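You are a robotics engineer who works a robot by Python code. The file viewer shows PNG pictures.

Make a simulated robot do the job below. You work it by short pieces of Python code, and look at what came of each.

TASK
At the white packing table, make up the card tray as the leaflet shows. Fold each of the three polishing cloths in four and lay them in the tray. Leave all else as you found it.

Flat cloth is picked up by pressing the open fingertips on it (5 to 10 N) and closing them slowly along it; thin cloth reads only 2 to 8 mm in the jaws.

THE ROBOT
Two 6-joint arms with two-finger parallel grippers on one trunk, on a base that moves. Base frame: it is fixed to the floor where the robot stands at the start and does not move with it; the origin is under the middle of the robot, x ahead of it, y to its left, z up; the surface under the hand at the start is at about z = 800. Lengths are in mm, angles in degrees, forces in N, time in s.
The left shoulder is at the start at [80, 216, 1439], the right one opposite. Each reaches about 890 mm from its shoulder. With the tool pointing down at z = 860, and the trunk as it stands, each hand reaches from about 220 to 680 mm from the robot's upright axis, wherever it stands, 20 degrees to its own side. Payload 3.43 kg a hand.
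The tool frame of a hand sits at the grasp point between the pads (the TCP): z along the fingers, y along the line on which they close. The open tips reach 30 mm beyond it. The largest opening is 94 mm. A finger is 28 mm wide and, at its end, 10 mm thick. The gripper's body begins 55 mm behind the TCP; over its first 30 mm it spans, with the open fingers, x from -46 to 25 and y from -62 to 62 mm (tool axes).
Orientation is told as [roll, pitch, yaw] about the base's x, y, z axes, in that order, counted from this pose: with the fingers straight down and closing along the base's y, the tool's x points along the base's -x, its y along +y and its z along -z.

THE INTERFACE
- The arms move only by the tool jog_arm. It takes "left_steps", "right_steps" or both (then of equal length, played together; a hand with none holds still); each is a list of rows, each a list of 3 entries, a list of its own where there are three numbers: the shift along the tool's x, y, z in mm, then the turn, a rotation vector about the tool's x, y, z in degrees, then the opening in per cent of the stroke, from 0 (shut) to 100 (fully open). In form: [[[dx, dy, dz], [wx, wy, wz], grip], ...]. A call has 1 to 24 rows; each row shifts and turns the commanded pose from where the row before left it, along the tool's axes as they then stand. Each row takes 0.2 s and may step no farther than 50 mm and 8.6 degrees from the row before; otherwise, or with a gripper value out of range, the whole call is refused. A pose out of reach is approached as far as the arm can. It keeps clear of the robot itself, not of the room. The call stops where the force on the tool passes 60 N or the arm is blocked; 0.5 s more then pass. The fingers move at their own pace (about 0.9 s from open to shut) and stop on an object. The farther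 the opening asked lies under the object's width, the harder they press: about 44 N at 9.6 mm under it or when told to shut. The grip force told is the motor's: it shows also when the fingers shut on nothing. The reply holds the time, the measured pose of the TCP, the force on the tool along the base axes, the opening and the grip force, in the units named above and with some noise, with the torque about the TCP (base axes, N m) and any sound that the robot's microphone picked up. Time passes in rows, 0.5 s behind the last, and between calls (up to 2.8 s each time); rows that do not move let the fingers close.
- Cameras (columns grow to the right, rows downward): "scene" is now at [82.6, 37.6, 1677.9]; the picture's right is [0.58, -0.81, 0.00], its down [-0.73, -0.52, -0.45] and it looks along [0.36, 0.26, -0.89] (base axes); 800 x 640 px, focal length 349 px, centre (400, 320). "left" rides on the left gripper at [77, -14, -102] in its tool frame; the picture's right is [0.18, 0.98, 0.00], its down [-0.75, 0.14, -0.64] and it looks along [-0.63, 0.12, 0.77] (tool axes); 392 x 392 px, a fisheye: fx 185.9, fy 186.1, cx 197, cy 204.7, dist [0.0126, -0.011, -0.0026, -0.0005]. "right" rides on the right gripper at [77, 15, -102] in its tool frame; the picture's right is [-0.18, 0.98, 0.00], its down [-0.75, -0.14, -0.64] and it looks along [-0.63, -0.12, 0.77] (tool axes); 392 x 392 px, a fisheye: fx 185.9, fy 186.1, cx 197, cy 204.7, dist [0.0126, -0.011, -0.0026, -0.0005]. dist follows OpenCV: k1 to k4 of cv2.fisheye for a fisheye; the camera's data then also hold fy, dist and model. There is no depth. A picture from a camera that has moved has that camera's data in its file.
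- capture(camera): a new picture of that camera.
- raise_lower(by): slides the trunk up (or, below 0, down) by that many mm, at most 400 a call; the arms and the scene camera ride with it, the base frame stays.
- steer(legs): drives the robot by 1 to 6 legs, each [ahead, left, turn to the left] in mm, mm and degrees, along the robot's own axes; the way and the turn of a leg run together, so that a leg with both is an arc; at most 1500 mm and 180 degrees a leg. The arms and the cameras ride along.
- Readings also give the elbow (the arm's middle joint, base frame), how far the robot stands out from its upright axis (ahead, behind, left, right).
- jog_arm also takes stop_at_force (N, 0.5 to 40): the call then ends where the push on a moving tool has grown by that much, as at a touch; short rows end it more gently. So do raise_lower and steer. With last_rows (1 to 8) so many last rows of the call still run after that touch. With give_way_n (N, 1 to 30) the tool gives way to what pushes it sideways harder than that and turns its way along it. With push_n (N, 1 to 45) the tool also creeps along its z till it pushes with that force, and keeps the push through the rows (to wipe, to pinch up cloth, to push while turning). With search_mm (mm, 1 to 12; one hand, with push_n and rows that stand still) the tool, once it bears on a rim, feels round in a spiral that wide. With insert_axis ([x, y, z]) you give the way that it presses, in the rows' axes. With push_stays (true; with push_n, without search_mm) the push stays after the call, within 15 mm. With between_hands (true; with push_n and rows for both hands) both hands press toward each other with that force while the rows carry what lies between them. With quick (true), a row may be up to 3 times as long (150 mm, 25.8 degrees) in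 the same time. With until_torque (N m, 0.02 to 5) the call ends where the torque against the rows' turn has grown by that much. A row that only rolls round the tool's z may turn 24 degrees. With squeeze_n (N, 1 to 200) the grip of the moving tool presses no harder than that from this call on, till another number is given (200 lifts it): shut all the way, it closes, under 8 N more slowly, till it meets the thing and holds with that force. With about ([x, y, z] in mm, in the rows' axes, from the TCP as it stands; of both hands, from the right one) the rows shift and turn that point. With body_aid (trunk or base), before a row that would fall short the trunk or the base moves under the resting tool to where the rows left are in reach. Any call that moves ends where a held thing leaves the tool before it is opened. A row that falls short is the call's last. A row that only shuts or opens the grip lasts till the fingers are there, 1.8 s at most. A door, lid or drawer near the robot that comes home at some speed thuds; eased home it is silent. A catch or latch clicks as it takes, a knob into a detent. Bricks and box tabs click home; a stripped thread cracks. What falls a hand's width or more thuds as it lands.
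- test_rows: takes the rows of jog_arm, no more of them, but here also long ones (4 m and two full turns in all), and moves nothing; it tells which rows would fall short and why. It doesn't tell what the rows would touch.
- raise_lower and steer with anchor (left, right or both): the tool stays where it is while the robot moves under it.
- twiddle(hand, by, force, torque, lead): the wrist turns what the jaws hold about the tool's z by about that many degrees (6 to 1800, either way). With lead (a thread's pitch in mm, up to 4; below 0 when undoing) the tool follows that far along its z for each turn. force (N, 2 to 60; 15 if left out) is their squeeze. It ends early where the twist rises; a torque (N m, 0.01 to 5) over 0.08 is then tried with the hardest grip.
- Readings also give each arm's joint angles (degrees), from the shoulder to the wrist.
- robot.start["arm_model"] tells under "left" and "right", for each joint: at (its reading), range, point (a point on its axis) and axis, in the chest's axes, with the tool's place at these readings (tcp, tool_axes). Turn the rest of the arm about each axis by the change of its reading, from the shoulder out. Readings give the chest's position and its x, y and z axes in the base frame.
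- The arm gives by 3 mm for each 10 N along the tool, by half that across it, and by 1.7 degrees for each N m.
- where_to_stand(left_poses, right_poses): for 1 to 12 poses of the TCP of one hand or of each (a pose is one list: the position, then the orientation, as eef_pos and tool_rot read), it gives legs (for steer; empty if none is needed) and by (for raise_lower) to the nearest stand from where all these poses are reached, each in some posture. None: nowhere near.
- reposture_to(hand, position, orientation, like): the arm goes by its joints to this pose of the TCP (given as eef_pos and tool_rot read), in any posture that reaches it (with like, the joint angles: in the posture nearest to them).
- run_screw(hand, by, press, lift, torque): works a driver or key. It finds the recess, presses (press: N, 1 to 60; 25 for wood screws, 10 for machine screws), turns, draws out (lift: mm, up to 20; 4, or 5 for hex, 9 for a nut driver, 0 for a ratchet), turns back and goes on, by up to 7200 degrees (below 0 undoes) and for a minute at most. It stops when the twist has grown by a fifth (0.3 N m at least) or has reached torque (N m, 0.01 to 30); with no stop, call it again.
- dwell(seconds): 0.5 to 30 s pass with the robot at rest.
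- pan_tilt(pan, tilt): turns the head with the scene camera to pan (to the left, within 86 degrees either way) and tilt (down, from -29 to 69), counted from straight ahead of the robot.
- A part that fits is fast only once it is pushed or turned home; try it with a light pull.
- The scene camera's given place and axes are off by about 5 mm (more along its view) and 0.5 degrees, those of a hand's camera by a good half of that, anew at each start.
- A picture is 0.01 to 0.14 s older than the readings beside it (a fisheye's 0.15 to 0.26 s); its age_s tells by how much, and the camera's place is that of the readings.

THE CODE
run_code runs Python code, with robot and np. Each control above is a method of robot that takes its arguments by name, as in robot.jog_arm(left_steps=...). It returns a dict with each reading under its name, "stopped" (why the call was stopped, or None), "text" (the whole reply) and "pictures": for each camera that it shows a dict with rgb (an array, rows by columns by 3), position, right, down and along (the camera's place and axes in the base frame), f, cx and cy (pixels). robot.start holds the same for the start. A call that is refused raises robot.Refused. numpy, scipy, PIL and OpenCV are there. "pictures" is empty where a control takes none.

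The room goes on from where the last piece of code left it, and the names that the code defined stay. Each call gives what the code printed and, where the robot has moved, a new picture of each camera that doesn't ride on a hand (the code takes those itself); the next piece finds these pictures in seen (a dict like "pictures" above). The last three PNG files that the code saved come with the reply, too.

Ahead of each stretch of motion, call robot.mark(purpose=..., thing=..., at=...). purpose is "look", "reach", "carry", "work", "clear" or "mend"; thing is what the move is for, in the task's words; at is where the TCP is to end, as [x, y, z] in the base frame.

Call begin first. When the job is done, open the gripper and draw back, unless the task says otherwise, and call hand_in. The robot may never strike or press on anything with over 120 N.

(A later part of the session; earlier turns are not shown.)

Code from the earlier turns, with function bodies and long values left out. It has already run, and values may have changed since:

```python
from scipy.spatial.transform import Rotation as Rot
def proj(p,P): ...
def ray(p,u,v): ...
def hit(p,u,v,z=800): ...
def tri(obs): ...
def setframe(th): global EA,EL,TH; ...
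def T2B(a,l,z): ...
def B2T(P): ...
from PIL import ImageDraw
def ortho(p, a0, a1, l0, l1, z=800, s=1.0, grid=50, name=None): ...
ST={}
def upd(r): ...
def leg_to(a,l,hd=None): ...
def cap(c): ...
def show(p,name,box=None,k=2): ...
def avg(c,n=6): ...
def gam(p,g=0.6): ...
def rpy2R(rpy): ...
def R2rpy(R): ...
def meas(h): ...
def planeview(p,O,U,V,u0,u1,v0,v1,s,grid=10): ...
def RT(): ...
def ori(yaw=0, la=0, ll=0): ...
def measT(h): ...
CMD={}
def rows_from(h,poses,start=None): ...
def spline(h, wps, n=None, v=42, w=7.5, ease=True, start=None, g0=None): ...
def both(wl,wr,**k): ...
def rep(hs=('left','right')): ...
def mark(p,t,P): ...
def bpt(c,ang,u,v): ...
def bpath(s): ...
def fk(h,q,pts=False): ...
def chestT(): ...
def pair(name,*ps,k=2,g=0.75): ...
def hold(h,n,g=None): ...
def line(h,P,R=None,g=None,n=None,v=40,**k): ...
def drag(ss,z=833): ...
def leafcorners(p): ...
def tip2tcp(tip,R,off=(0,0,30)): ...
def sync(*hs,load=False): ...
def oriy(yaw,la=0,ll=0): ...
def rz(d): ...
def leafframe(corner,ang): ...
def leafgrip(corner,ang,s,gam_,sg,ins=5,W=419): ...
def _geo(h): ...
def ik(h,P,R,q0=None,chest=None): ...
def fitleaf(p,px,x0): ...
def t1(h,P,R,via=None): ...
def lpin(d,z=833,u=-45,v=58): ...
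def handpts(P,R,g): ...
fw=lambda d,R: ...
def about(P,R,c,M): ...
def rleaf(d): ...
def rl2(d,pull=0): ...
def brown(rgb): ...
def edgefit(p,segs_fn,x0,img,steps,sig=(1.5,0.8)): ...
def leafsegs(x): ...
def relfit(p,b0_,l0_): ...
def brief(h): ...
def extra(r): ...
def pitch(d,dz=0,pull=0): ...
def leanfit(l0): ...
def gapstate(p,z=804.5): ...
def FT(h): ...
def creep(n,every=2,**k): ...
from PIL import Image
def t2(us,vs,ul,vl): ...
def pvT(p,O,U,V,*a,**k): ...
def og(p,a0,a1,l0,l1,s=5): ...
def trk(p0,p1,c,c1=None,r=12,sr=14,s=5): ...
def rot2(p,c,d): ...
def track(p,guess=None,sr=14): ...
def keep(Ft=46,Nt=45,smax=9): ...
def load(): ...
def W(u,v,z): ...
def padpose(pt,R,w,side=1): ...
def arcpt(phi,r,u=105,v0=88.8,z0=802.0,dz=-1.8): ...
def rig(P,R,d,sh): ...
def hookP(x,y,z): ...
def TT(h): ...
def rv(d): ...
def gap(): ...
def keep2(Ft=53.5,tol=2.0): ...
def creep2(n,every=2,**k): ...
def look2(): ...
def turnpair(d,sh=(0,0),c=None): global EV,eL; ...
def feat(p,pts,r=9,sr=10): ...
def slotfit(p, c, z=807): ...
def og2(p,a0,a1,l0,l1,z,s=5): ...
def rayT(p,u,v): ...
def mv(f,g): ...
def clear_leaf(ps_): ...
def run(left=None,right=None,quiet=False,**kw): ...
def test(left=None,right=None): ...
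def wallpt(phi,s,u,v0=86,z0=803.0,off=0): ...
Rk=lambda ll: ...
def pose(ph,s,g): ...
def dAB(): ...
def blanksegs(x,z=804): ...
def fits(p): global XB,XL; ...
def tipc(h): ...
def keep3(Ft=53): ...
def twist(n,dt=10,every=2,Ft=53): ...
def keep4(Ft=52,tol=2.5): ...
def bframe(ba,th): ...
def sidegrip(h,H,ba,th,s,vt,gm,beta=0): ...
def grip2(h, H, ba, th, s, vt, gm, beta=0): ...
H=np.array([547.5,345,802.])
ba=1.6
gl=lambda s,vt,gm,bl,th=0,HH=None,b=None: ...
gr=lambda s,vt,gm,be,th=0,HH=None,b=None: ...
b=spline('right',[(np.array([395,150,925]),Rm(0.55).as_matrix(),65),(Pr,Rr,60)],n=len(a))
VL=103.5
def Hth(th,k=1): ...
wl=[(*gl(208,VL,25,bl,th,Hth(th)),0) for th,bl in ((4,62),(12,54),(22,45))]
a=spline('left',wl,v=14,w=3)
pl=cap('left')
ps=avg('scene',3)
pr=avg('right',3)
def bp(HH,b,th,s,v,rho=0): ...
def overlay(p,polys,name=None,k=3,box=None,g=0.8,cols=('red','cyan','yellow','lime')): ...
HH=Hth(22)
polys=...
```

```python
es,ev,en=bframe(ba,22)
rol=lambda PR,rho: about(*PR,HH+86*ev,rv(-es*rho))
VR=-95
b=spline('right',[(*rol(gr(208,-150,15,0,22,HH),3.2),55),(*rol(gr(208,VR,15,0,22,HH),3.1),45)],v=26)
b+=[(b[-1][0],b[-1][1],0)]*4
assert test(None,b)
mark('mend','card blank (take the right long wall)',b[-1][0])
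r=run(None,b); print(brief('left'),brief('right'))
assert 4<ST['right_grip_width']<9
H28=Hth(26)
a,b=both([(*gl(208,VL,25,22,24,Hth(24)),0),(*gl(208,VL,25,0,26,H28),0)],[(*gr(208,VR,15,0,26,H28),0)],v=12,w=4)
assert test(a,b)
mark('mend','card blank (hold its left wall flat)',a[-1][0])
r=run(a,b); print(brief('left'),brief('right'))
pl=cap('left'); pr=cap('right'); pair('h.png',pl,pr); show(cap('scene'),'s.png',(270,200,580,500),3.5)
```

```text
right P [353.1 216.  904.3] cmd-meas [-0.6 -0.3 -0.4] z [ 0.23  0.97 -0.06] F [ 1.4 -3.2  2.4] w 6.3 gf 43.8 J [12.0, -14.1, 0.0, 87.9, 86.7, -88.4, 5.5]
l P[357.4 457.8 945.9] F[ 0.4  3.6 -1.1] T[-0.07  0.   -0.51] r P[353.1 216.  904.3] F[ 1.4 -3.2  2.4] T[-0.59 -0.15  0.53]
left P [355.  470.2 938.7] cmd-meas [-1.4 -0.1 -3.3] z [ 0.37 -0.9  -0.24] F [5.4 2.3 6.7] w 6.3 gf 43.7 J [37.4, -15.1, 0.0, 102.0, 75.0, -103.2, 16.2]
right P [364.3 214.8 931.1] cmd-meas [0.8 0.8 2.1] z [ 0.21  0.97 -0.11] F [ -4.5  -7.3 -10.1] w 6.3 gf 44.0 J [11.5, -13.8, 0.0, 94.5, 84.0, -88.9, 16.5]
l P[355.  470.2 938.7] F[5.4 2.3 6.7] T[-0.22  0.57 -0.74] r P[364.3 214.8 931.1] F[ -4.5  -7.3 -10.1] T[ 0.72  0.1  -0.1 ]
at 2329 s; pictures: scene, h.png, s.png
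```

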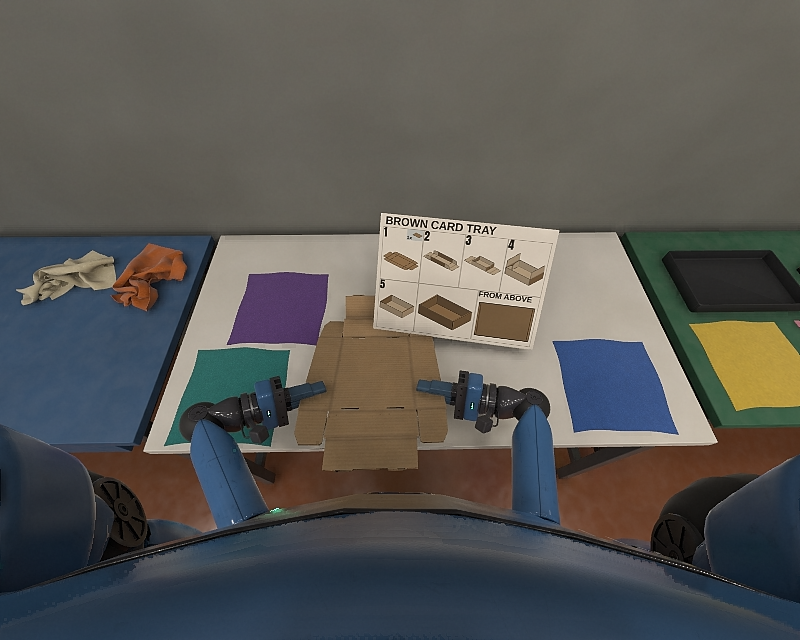

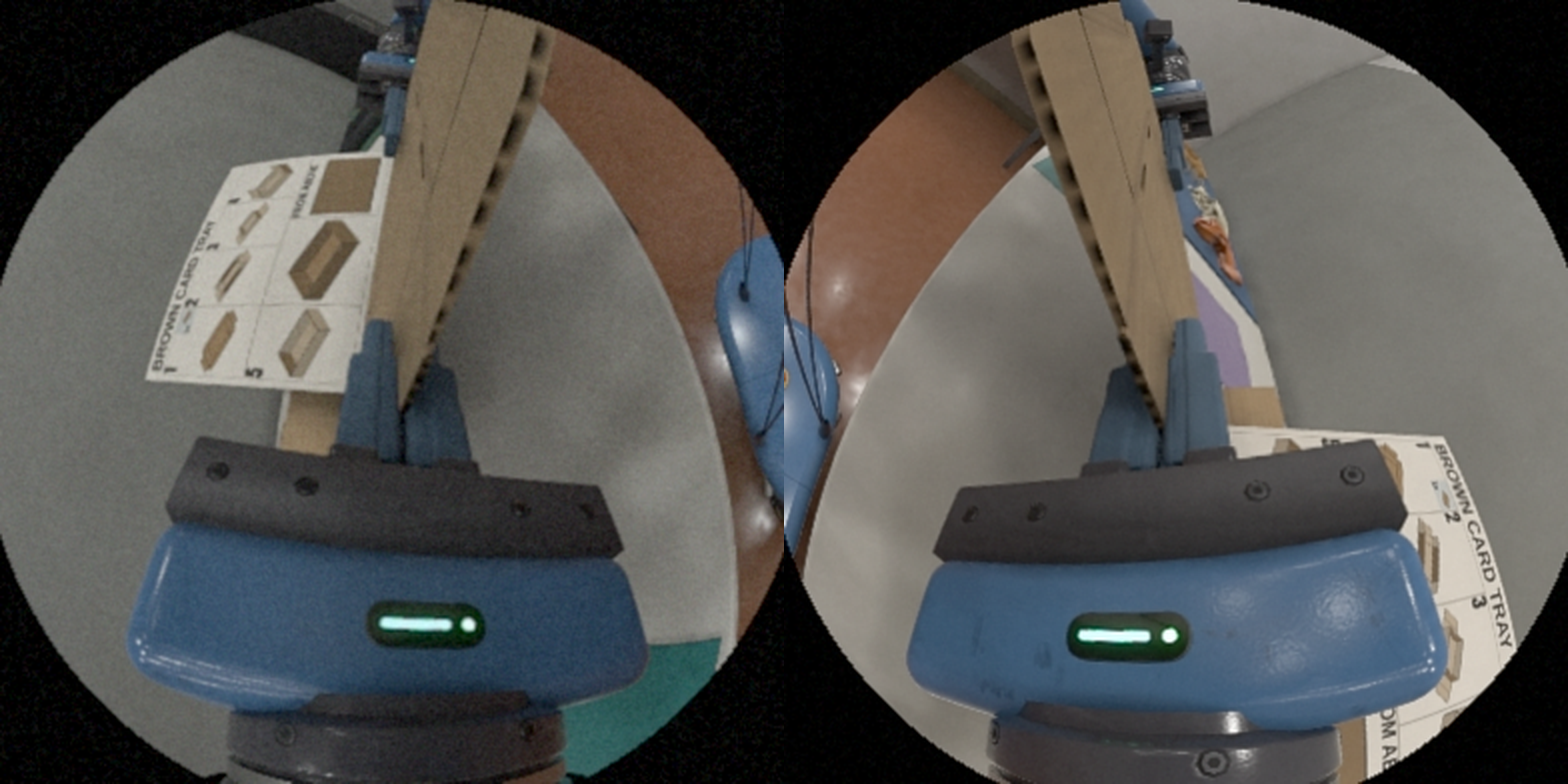

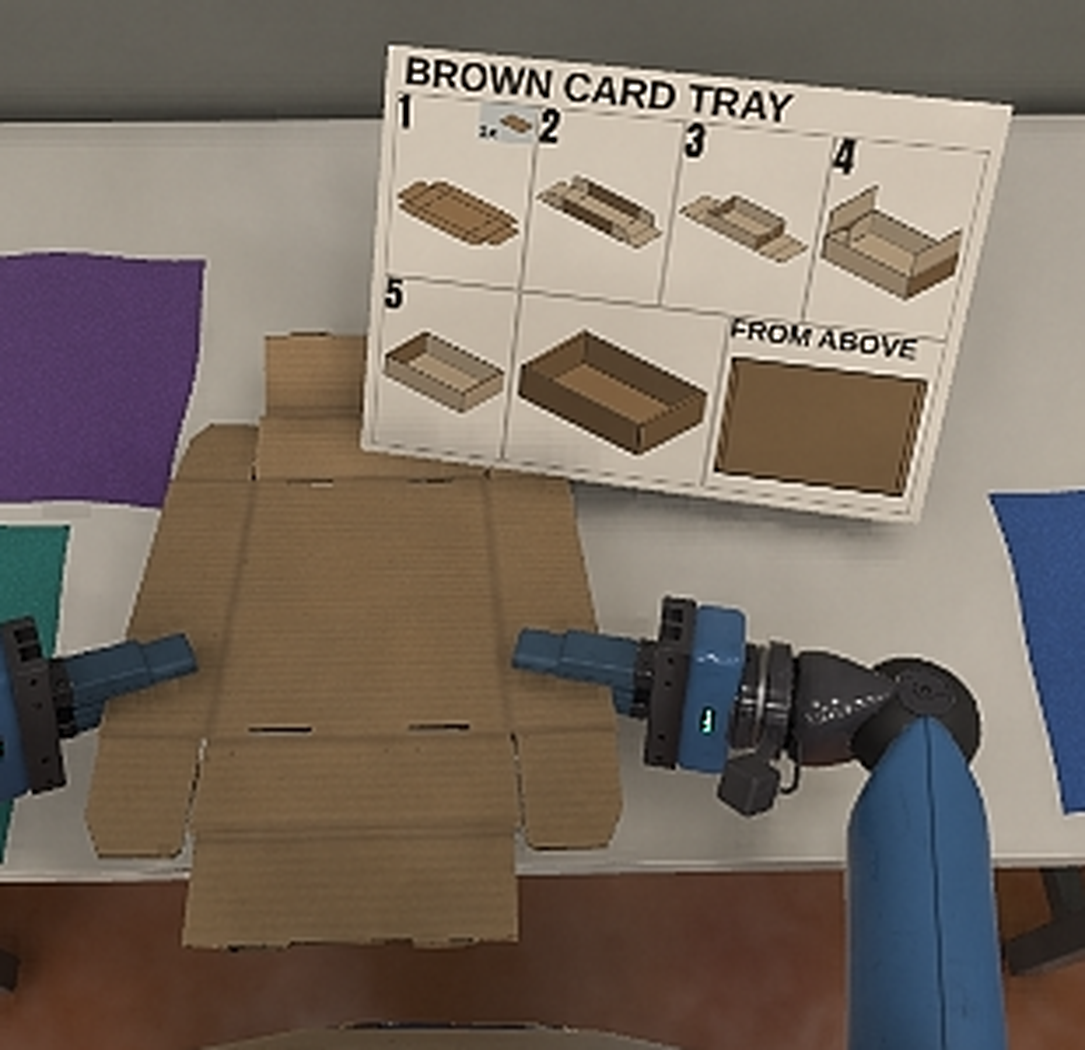

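```python
S=dict(H=H28.copy(),ba=ba,th=26.,be=0.,bl=0.)
def poses(S):
    return (*gl(208,VL,25,S['bl'],S['th'],S['H'],S['ba']),0),(*gr(208,VR,15,S['be'],S['th'],S['H'],S['ba']),0)
def go(v=14,w=3,steps=3,chk=True,**k):
    global S
    wl=[];wr=[]
    for i in range(1,steps+1):
        Si={n:(S[n]+(np.asarray(k[n],float)-S[n])*i/steps if n in k else S[n]) for n in S}; l_,r_=poses(Si); wl.append(l_); wr.append(r_)
    a,b=both(wl,wr,v=v,w=w)
    if chk: assert test(a,b)
    r=run(a+[a[-1]],b+[b[-1]],quiet=True)
    if not r['stopped']: S=Si
    return r
def state():
    es,ev,en=bframe(S['ba'],S['th']); B=np.stack([es,ev,en]); o=f"{ST['time_s']:.0f} th{S['th']:.0f} be{S['be']:.1f} ba{S['ba']:.1f}"
    for h in('left','right'):
        P,R=measT(h); dr=Rot.from_matrix(R@CMD[h][1].T).as_rotvec(degrees=True)
        o+=f" | {h[0]} F{(B@FT(h)).round(1)} T{(B@TT(h)).round(2)} dP{(B@(P-CMD[h][0])).round(1)} dR{(B@dr).round(1)} w{ST[h+'_grip_width']}"
    print(o)
state()
mark('mend','card blank (stand its base upright)',poses(dict(S,H=np.array([530,315,808.]),th=90,be=-12))[1][0])
r=go(H=[556,340,836],th=34,be=-4.5); state()
r=go(H=[550,334,830],th=46,be=-6.5); state()
pl=cap('left'); pr=cap('right'); pair('h.png',pl,pr); show(cap('scene'),'s.png',(270,200,580,500),3.5)
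```

```text
2326 th26 be0.0 ba1.6 | l F[-2.   2.2  8.4] T[-0.14  0.58 -0.76] dP[0.2 0.1 3.6] dR[-3.9  0.2 -0.4] w6.3 | r F[ -0.2  -7.1 -11.1] T[-0.69  0.08  0.23] dP[-0.2 -0.8 -2.3] dR[-0.6  0.4  0.1] w6.3
2331 th34 be-4.5 ba1.6 | l F[0.6 6.9 7.5] T[ 0.01 -0.03 -0.9 ] dP[ 1.6 -0.6  4.2] dR[-3.7 -0.4  0.2] w6.3 | r F[-3.6 -6.6 -8.4] T[ 1.04 -0.15  0.25] dP[-1.  -1.3 -2.1] dR[ 1.9 -0.1  0.3] w6.6
2334 th46 be-6.5 ba1.6 | l F[ 4.6 10.5 10.9] T[-0.07 -0.25 -1.06] dP[ 2.8 -1.5  3.9] dR[-3.2 -1.5  0.6] w6.3 | r F[ -4.4 -10.8  -6.5] T[ 1.42 -0.38  0.37] dP[-0.9 -2.2 -1.2] dR[ 2.5 -0.7  0.3] w7.0
at 2334 s; pictures: scene, h.png, s.png
```

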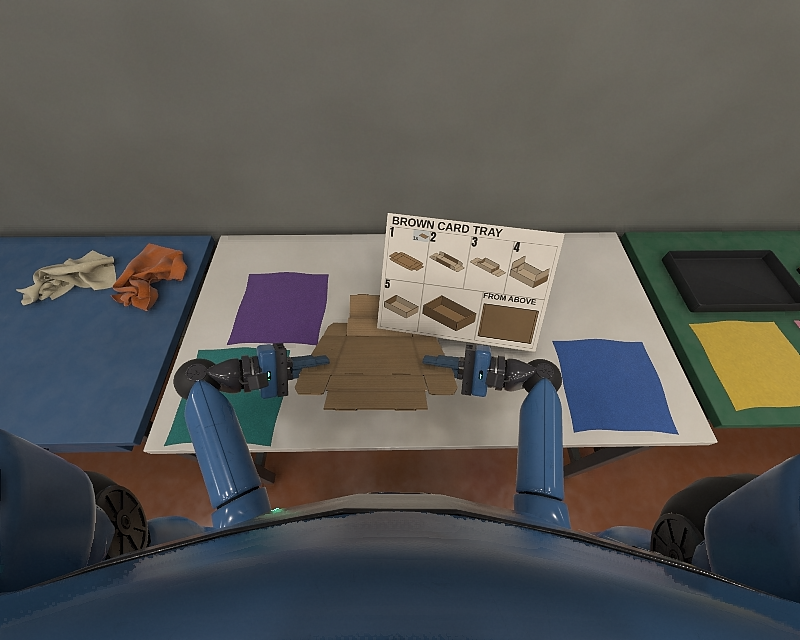

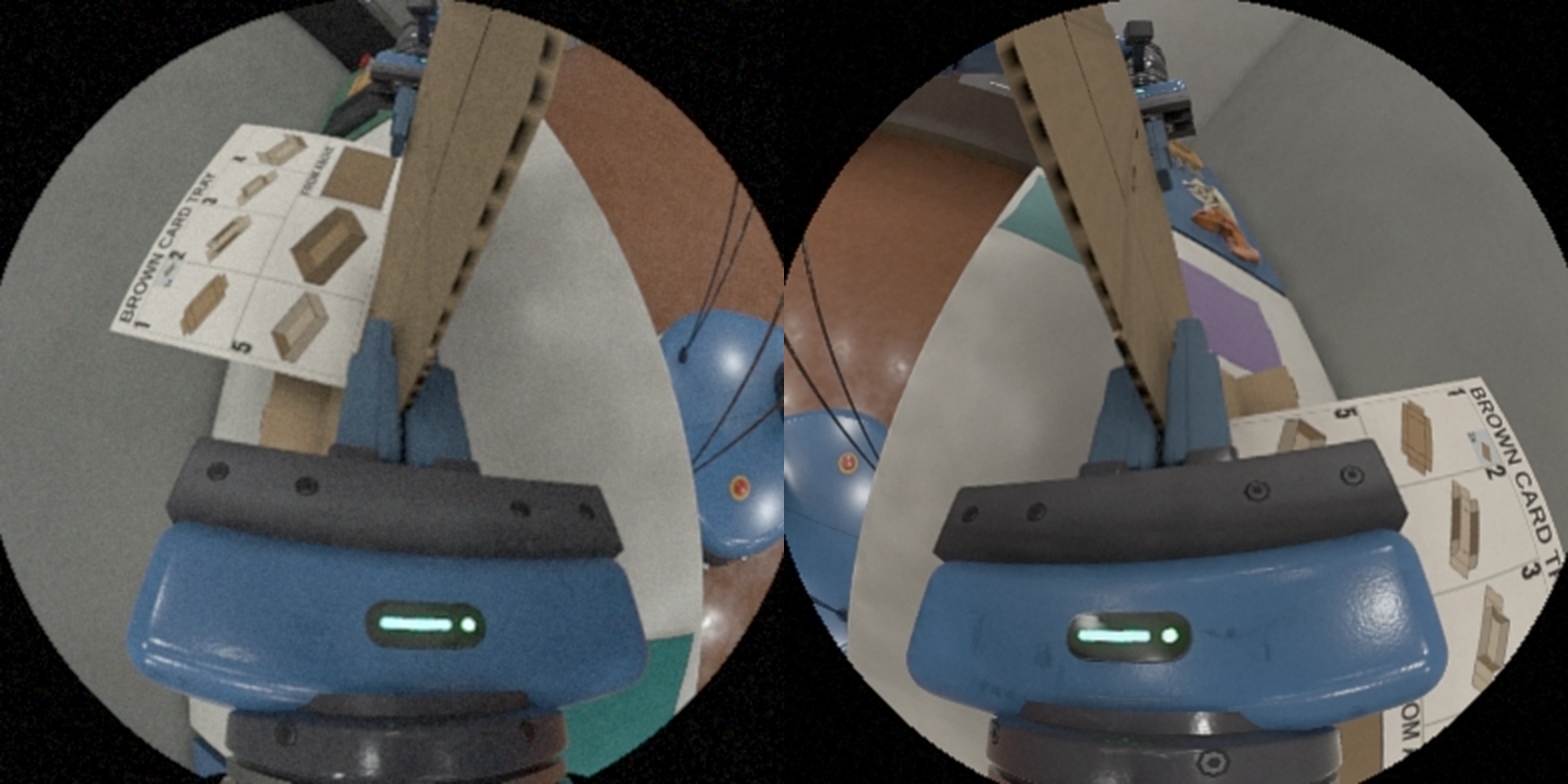

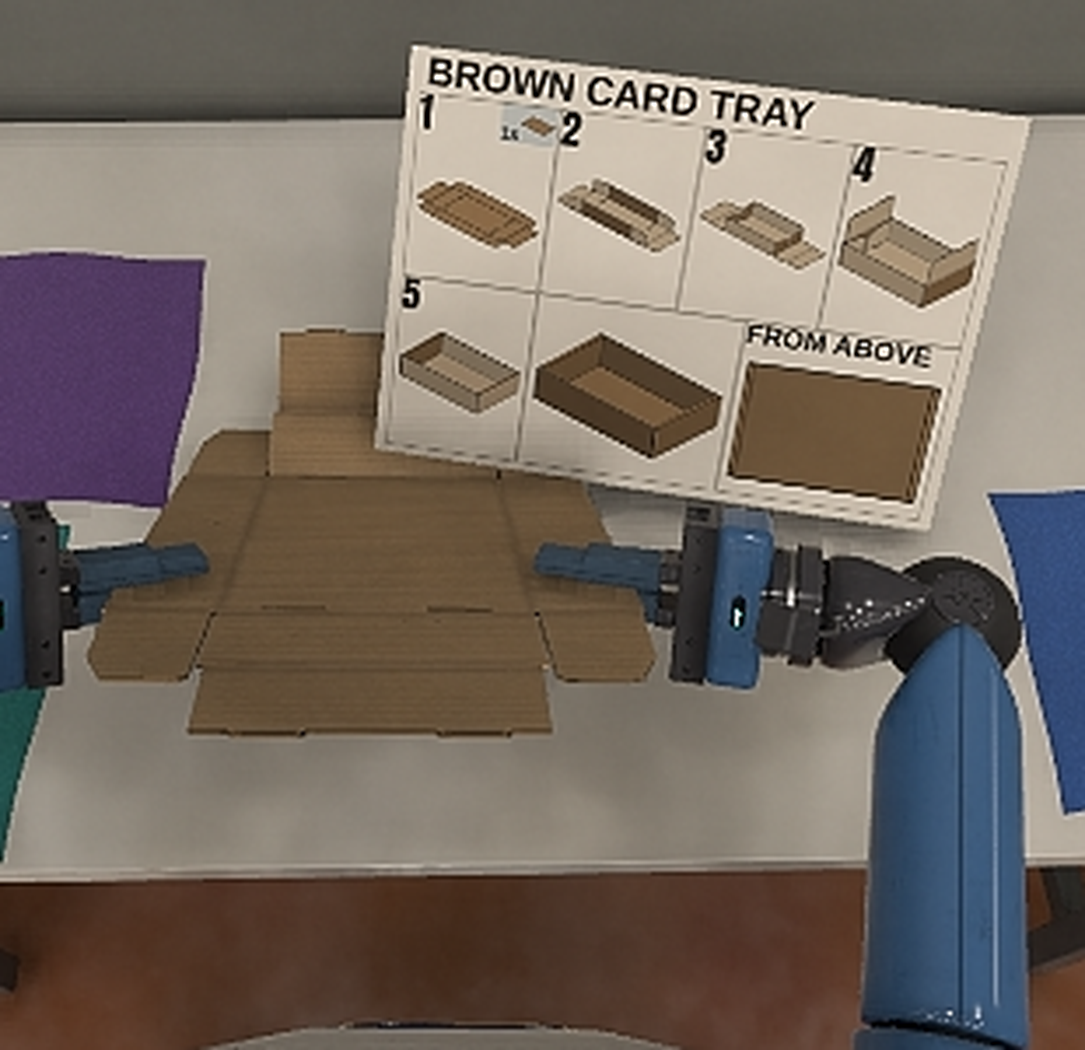

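```python
VL+=1.5; VR-=1.5
r=go(H=[543,326,821],th=62,be=-7); state()
assert not r['stopped'] and max(np.linalg.norm(FT(h)) for h in('left','right'))<30
r=go(H=[536,320,813],th=77,be=-8); state()
assert not r['stopped'] and max(np.linalg.norm(FT(h)) for h in('left','right'))<30
r=go(H=[530,315,809],th=89,be=-9); state()
pl=cap('left'); pr=cap('right'); pair('h.png',pl,pr); show(cap('scene'),'s.png',(240,130,600,450),3.2)
```

```text
2336 th62 be-7.0 ba1.6 | l F[ 6.8 10.2 10.3] T[-0.3  -0.37 -1.1 ] dP[ 3.9 -4.8  3.6] dR[-3.1 -1.5  1.2] w6.3 | r F[-5.1 -9.9 -4.9] T[ 1.27 -0.32  0.21] dP[ 0.2 -2.4 -0.9] dR[ 2.4 -0.6  0.3] w7.0
2337 th77 be-8.0 ba1.6 | l F[ 4.6 12.8  9.1] T[-0.43 -0.15 -1.22] dP[ 3.3 -5.8  1.9] dR[-2.1 -1.   1.8] w6.3 | r F[ -5.9 -12.5  -5.8] T[ 1.26 -0.19  0.5 ] dP[-0.2 -3.5 -1.2] dR[ 2.4 -0.5  0.4] w7.3
2339 th89 be-9.0 ba1.6 | l F[ 5.3 14.   8.3] T[-0.33 -0.04 -1.1 ] dP[ 3.4 -6.4  1.8] dR[-1.4 -0.5  2.2] w6.3 | r F[ -5.7 -15.   -5.6] T[ 1.44 -0.2   0.29] dP[-0.5 -4.1 -1.6] dR[2.3 0.  0.5] w7.3
at 2339 s; pictures: scene, h.png, s.png
```

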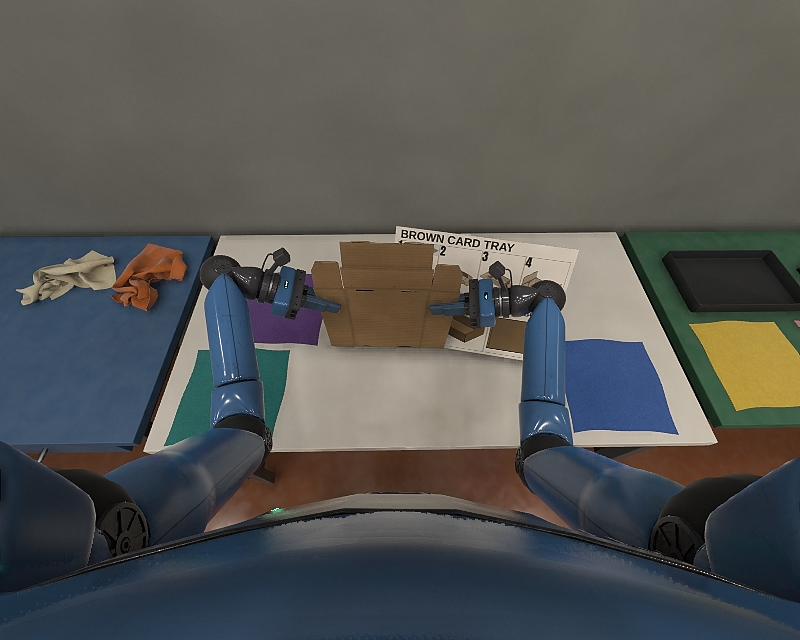

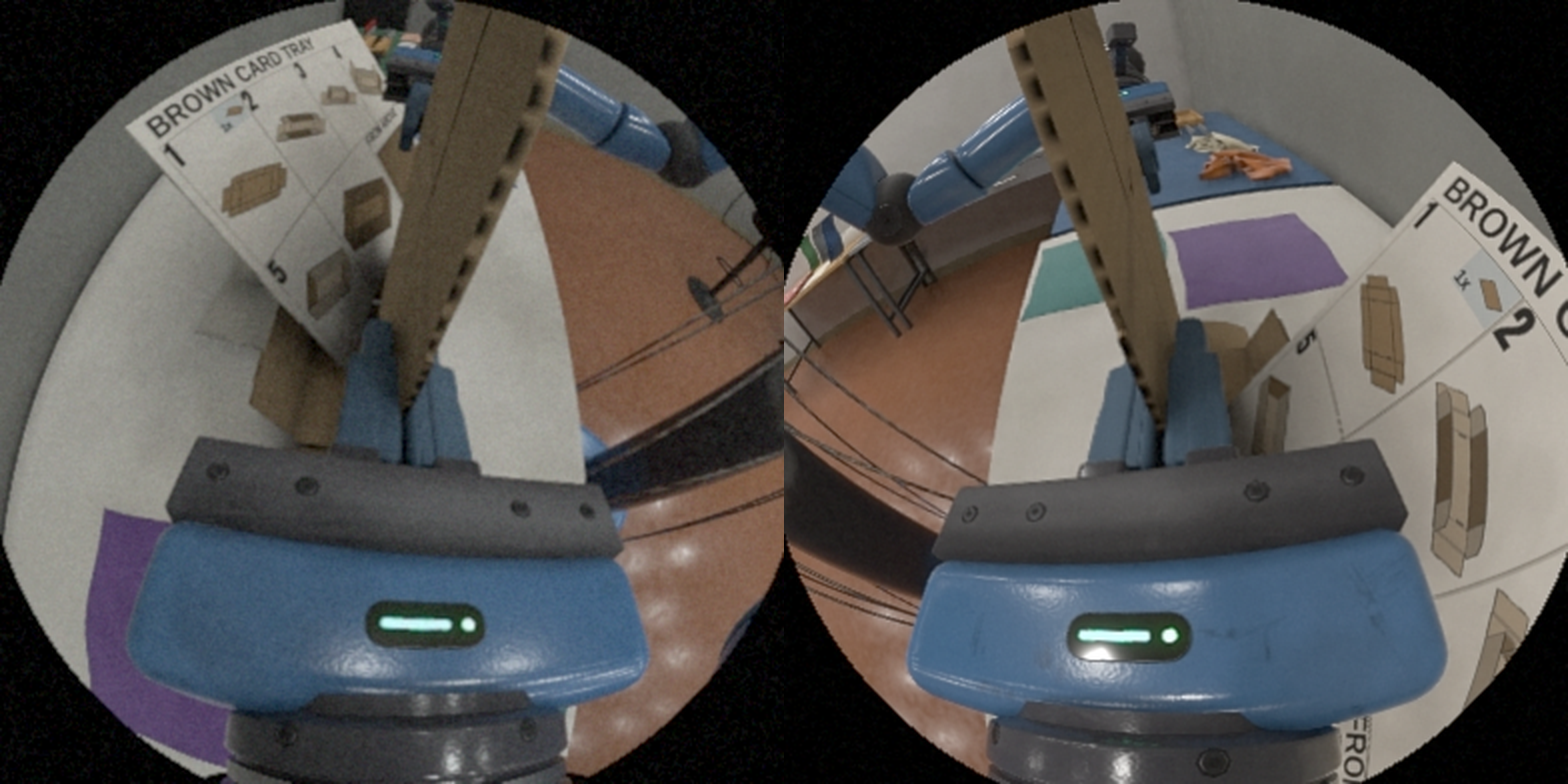

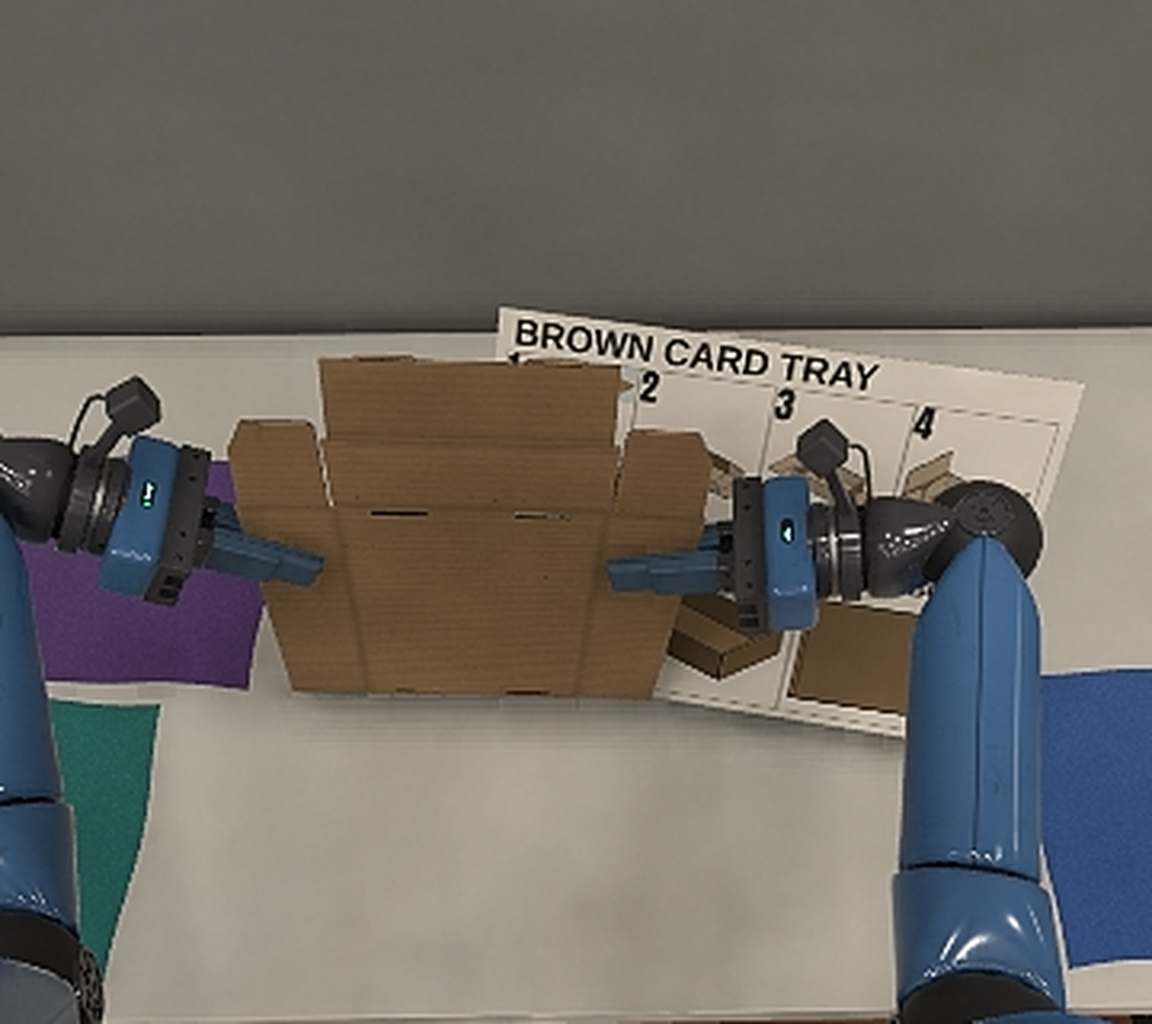

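```python
rep(['left','right']); print(chestT())
for i in range(3):
    r=upd(robot.dwell(seconds=10)); state(); print(extra(r))
```

```text
left P [ 524.4  440.7 1033.1] cmd-meas [-1.9  6.3 -3.5] z [ 0.01 -0.89 -0.46] F [ 7.8 14.2  5.4] w 6.3 gf 44.2 J [15.9, 18.4, 0.0, 88.7, 66.6, -110.2, 97.7]
right P [ 522.   185.7 1024.1] cmd-meas [1.5 4.1 0.5] z [ 0.09  0.96 -0.25] F [ -5.  -15.2  -5.8] w 7.3 gf 44.1 J [10.1, 13.7, 0.0, 86.1, 76.6, -97.4, 97.2]
(array([  -7.73747304,  285.2371496 , 1401.4       ]), array([[ 9.99919128e-01,  9.01482401e-03,  3.00979803e-04],
       [-9.01482401e-03,  9.99919128e-01, -9.70111254e-05],
       [-4.00000000e-04,  1.00000000e-04,  1.00000000e+00]]))
2349 th89 be-9.0 ba1.6 | l F[ 4.1 13.5  7.3] T[-0.3   0.17 -0.97] dP[ 2.6 -6.4  1.6] dR[-1.3 -0.   2.5] w6.3 | r F[ -6.1 -14.6  -5. ] T[1.18 0.   0.33] dP[-1.  -3.9 -1.2] dR[1.8 0.4 0.4] w6.6
[]
2359 th89 be-9.0 ba1.6 | l F[ 3.8 13.8  5.9] T[-0.38  0.22 -0.9 ] dP[ 2.4 -6.7  1.3] dR[-1.5  0.1  2.6] w6.3 | r F[ -6.2 -14.8  -3.5] T[0.92 0.04 0.29] dP[-1.1 -4.1 -0.4] dR[1.2 0.4 0.3] w6.3
[]
2369 th89 be-9.0 ba1.6 | l F[ 3.7 13.6  4.6] T[-0.44  0.21 -0.82] dP[ 2.3 -6.8  0.9] dR[-1.7  0.1  2.7] w6.3 | r F[ -6.2 -14.7  -2.3] T[0.65 0.02 0.26] dP[-1.  -4.2  0. ] dR[0.8 0.4 0.3] w6.3
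[]
at 2369 s; pictures: scene
```

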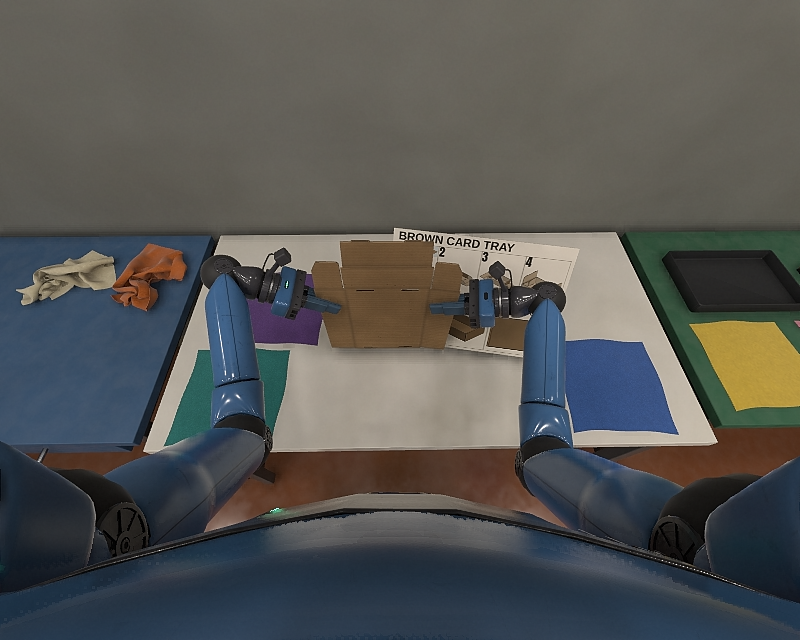

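```python
def Tr(): return TT('right')@bframe(S['ba'],S['th'])[0]
def twistloop(n,dt=8,Tt=2.1,share=0.45,wmax=10.5,every=1,bemin=-130,dH=(0,0,0)):
    for i in range(n):
        T=Tr(); w=ST['right_grip_width']
        d=np.clip((Tt-T)*3.3,-1.5,4.5)
        if w>wmax: d=min(d,-0.3*(w-wmax))
        d=min(d,S['be']-bemin)
        if abs(d)>0.3:
            r=go(be=S['be']-d,ba=S['ba']+share*d,H=S['H']+np.array(dH)*d,steps=1,v=4,w=1.2,chk=False)
            if r['stopped']: state(); return False
        r=upd(robot.dwell(seconds=dt))
        if i%every==every-1: state()
        if extra(r): print(extra(r))
        if max(np.linalg.norm(FT(h)) for h in('left','right'))>35 or ST['right_grip_width']>14 or ST['left_grip_width']>10: state(); return False
    return True
mark('mend','card blank (bend the right long wall back to swing its ear out of the leaflet stand)',poses(dict(S,be=-60,ba=28))[1][0])
r=go(ba=7,be=-12.5,steps=1,v=6,w=1.5); state()
ok=twistloop(10,dt=8,share=0.6)
pl=cap('left'); pr=cap('right'); pair('h.png',pl,pr); show(cap('scene'),'s.png',(240,130,600,450),3.2); rep(['left','right'])
```

```text
2370 th89 be-12.5 ba7.0 | l F[ 3.2 11.9  8.9] T[-0.62  0.39 -0.54] dP[ 2.1 -6.6  0.7] dR[-1.3 -0.1  2.7] w6.3 | r F[ -6.7 -13.5  -5.4] T[1.05 0.13 0.45] dP[-1.  -4.2 -1.3] dR[2.  0.4 0.2] w6.6
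2380 th89 be-16.0 ba9.1 | l F[ 4.8 11.1  8.1] T[-0.41  0.36 -0.24] dP[ 2.1 -6.4  0.1] dR[-1.5 -0.3  2.8] w6.3 | r F[ -7.3 -12.4  -5.2] T[1.   0.04 0.23] dP[-1.3 -4.1 -1.4] dR[1.5 0.2 0.3] w6.6
2389 th89 be-19.6 ba11.3 | l F[ 4.3 11.4  8.6] T[-0.58  0.53 -0.28] dP[ 1.8 -6.2  0. ] dR[-1.4 -0.4  2.9] w6.3 | r F[ -6.8 -13.9  -5.2] T[0.9  0.08 0.2 ] dP[-1.3 -4.  -0.9] dR[1.5 0.2 0.3] w6.3
2398 th89 be-23.6 ba13.6 | l F[ 3.9 12.3  8.6] T[-0.53  0.4  -0.44] dP[ 1.9 -6.  -0.6] dR[-1.5 -0.5  3. ] w6.3 | r F[ -7.2 -13.4  -5.5] T[0.95 0.05 0.38] dP[-1.2 -3.8 -1. ] dR[1.4 0.2 0.3] w6.3
2406 th89 be-27.4 ba15.9 | l F[2.9 9.2 7.5] T[-0.44  0.47 -0.09] dP[ 1.6 -6.2 -1.1] dR[-1.5 -0.5  3. ] w6.3 | r F[ -7.  -12.   -5.4] T[ 0.98 -0.01  0.51] dP[-1.1 -4.2 -1.2] dR[1.3 0.2 0.3] w6.3
2415 th89 be-31.0 ba18.1 | l F[2.6 8.8 7. ] T[-0.44  0.36 -0.22] dP[ 1.7 -6.  -1.5] dR[-1.3 -0.5  3.1] w6.3 | r F[ -7.3 -11.5  -5.3] T[ 0.79 -0.03  0.4 ] dP[-1.2 -4.  -1. ] dR[1.3 0.2 0.3] w6.3
2425 th89 be-35.4 ba20.7 | l F[2.9 9.  7.5] T[-0.51  0.58  0.03] dP[ 1.4 -6.  -1.9] dR[-1.2 -0.8  3. ] w6.3 | r F[ -6.2 -13.1  -5.6] T[ 0.81 -0.01  0.28] dP[-1.  -4.2 -1. ] dR[1.1 0.  0.3] w6.3
2434 th89 be-39.6 ba23.3 | l F[3.3 9.5 7.2] T[-0.46  0.39 -0.1 ] dP[ 0.8 -5.6 -2.2] dR[-1.4 -0.8  3. ] w6.3 | r F[ -6.3 -11.5  -5.8] T[0.75 0.03 0.23] dP[-1.1 -3.9 -0.7] dR[ 1.1 -0.   0.2] w6.3
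2443 th89 be-44.1 ba26.0 | l F[3.  9.7 7.5] T[-0.42  0.47 -0.11] dP[ 0.3 -4.9 -2.9] dR[-1.3 -1.   2.9] w6.3 | r F[ -5.8 -12.1  -5.5] T[ 0.79 -0.05  0.11] dP[-1.2 -3.4 -1.1] dR[1.2 0.  0.4] w6.3
2452 th89 be-48.4 ba28.6 | l F[2.9 9.2 8.1] T[-0.5   0.57 -0.13] dP[ 0.2 -5.2 -3.4] dR[-1.6 -1.2  2.9] w6.3 | r F[ -5.9 -12.1  -5.6] T[ 0.85 -0.15  0.16] dP[-1.  -3.8 -0.9] dR[ 0.9 -0.   0.3] w6.3
2461 th89 be-52.6 ba31.0 | l F[2.  7.8 6.8] T[-0.48  0.72 -0.3 ] dP[ 0.1 -5.  -4. ] dR[-1.7 -1.2  2.9] w6.3 | r F[ -6.7 -11.1  -5.4] T[ 0.74 -0.29  0.28] dP[-0.7 -3.6 -1. ] dR[ 0.7 -0.   0.2] w6.3
left P [ 457.7  419.9 1029.7] cmd-meas [ 0.8  6.4 -0.1] z [ 0.45 -0.76 -0.47] F [ 1.7 10.1  2.1] w 6.3 gf 43.7 J [15.1, -6.8, 0.0, 119.6, 58.2, -87.4, 115.0]
right P [ 557.7  199.1 1023.5] cmd-meas [-1.1  3.6  0.7] z [ 0.35  0.91 -0.24] F [  1.2 -12.3  -6.8] w 6.3 gf 43.8 J [7.1, 10.2, 0.0, 90.4, 73.4, -79.9, 103.3]
at 2461 s; pictures: scene, h.png, s.png
```

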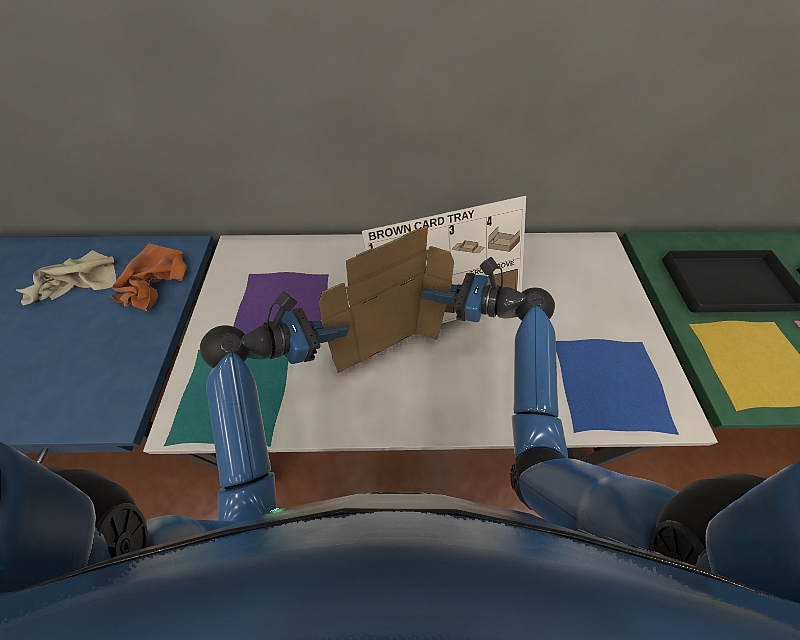

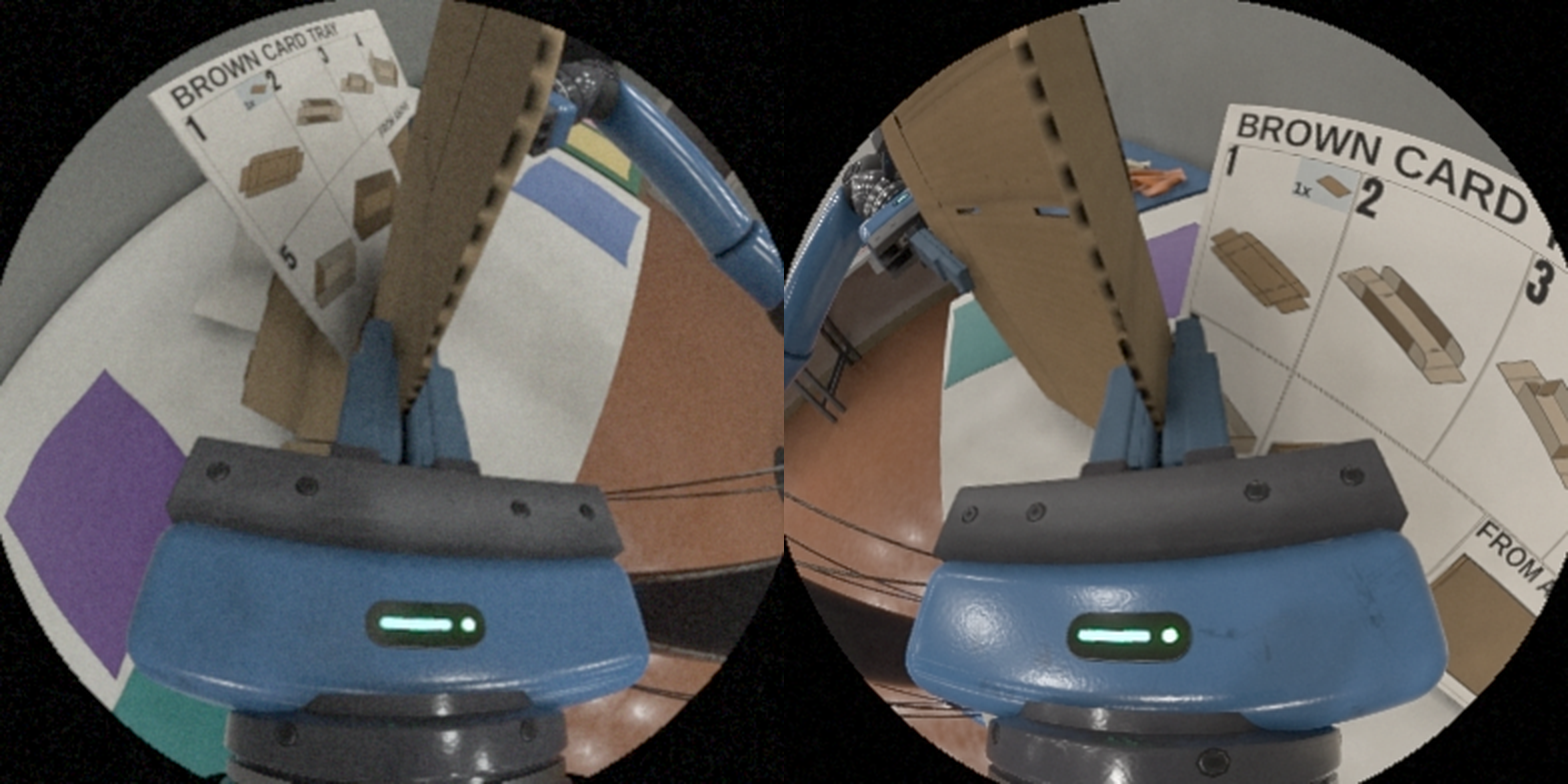

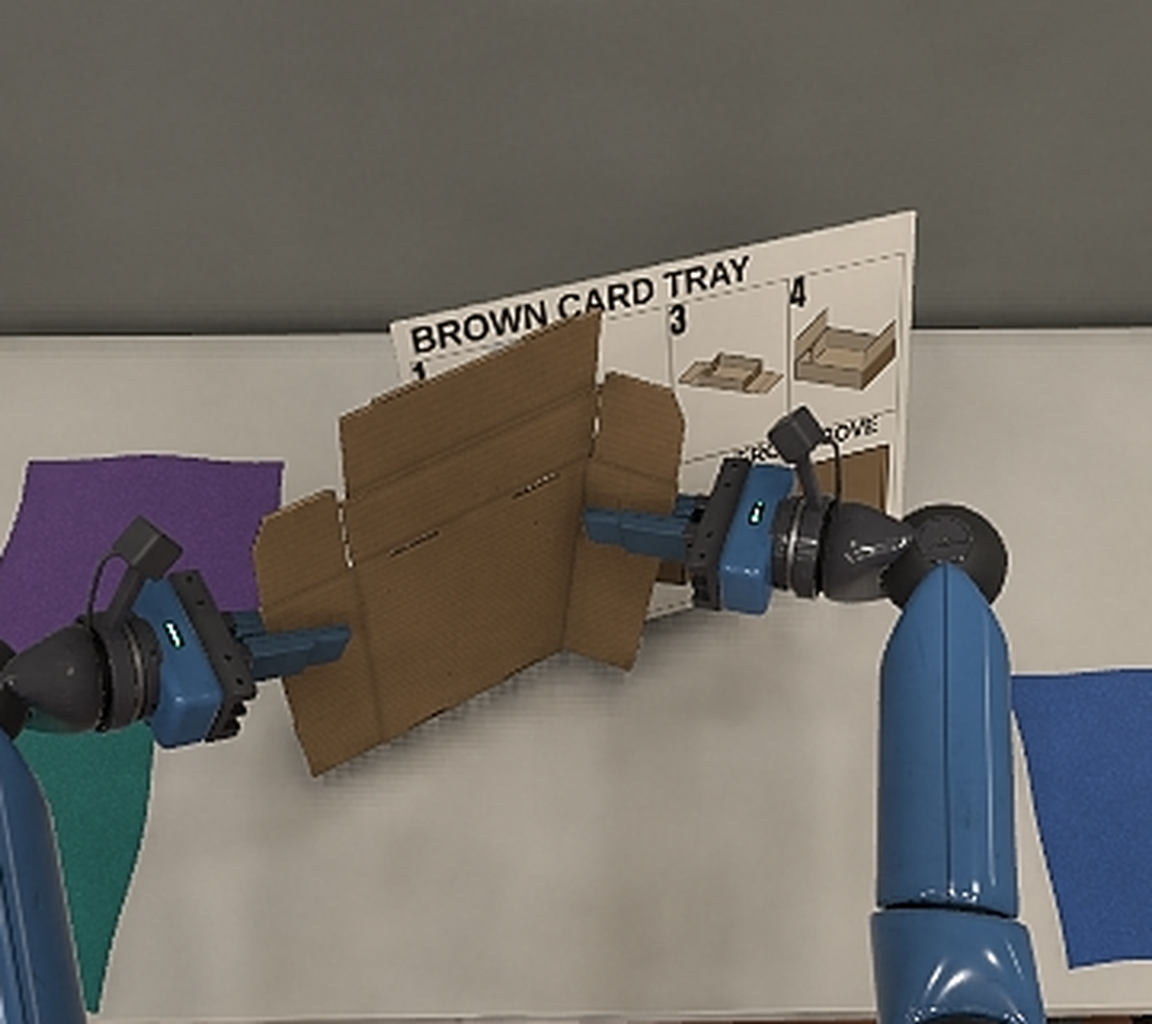

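```python
mark('mend','card blank (bend the right long wall back to swing its ear out of the leaflet stand)',poses(dict(S,be=-90,ba=42))[1][0])
ok=twistloop(8,dt=8,share=0.3,bemin=-88)
pl=cap('left'); pr=cap('right'); pair('h.png',pl,pr); ps=avg('scene',2); show(gam(ps,.8),'s.png',(320,190,540,400),5); rep(['left','right'])
```

```text
2470 th89 be-57.1 ba32.4 | l F[2.6 7.8 6.3] T[-0.46  0.69  0.1 ] dP[ 0.1 -5.1 -4.2] dR[-1.4 -1.2  3. ] w6.3 | r F[ -7.1 -10.   -5.6] T[ 0.65 -0.31  0.29] dP[-0.8 -4.  -0.7] dR[ 0.9 -0.   0.3] w6.3
2480 th89 be-61.6 ba33.7 | l F[4.7 7.5 7.2] T[-0.38  0.62  0.26] dP[-0.2 -4.5 -4.6] dR[-1.5 -1.3  3. ] w6.3 | r F[ -7.1 -10.2  -6.4] T[ 0.78 -0.31  0.14] dP[-0.9 -3.7 -0.5] dR[0.8 0.  0.3] w6.3
2489 th89 be-65.9 ba35.0 | l F[4.9 7.6 7.1] T[-0.55  0.61  0.27] dP[-0.3 -4.1 -4.9] dR[-1.6 -1.1  2.9] w6.3 | r F[ -7.2 -11.3  -7.2] T[ 0.72 -0.37  0.32] dP[-0.3 -3.4 -0.5] dR[0.8 0.2 0.2] w6.3
2498 th89 be-70.4 ba36.4 | l F[3.8 6.8 6.7] T[-0.43  0.6   0.16] dP[-0.5 -4.1 -5. ] dR[-1.3 -1.3  2.9] w6.3 | r F[ -6.4 -10.4  -6.7] T[ 0.7  -0.37  0.09] dP[-0.7 -3.4 -0.5] dR[0.7 0.  0.2] w6.3
2507 th89 be-74.9 ba37.7 | l F[3.7 6.3 6.3] T[-0.3   0.48  0.13] dP[-0.7 -3.6 -5.2] dR[-1.5 -1.4  2.9] w6.3 | r F[-6.  -9.3 -6.3] T[ 0.6  -0.11  0.08] dP[-0.7 -3.1 -0.9] dR[ 0.6 -0.1  0.2] w6.3
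2516 th89 be-79.4 ba39.1 | l F[4.3 7.6 6.9] T[-0.47  0.48  0.28] dP[-0.9 -3.2 -6.1] dR[-1.5 -1.4  2.8] w6.3 | r F[ -6.3 -10.1  -6.6] T[ 0.65 -0.18  0.1 ] dP[-0.3 -2.7 -0.5] dR[ 0.3 -0.1  0.2] w6.3
2526 th89 be-83.9 ba40.4 | l F[4.1 5.7 5.9] T[-0.33  0.54  0.09] dP[-1.  -2.9 -5.8] dR[-1.6 -1.4  2.9] w6.3 | r F[-5.4 -9.2 -6.6] T[ 0.67 -0.2   0.19] dP[-0.8 -2.7 -0.2] dR[ 0.5 -0.1  0.3] w6.3
2535 th89 be-88.0 ba41.7 | l F[3.7 7.3 5.9] T[-0.42  0.63 -0.12] dP[-1.2 -3.  -6.5] dR[-1.6 -1.6  2.7] w6.3 | r F[-5.7 -9.2 -6.1] T[ 0.59 -0.3   0.12] dP[-0.2 -2.8  0. ] dR[ 0.1 -0.1  0.1] w6.3
left P [ 436.5  404.6 1028.3] cmd-meas [2.8 6.5 1.3] z [ 0.59 -0.66 -0.47] F [-0.5  9.3  3.8] w 6.3 gf 44.2 J [10.0, -15.9, 0.0, 127.3, 51.2, -74.4, 122.0]
right P [ 557.7  218.9 1023.8] cmd-meas [-1.9  2.1  0.2] z [ 0.7   0.67 -0.24] F [  1.6 -10.8  -5.8] w 6.3 gf 43.8 J [-2.5, -1.7, 0.0, 104.6, 58.6, -49.4, 121.0]
at 2535 s; pictures: scene, h.png, s.png
```

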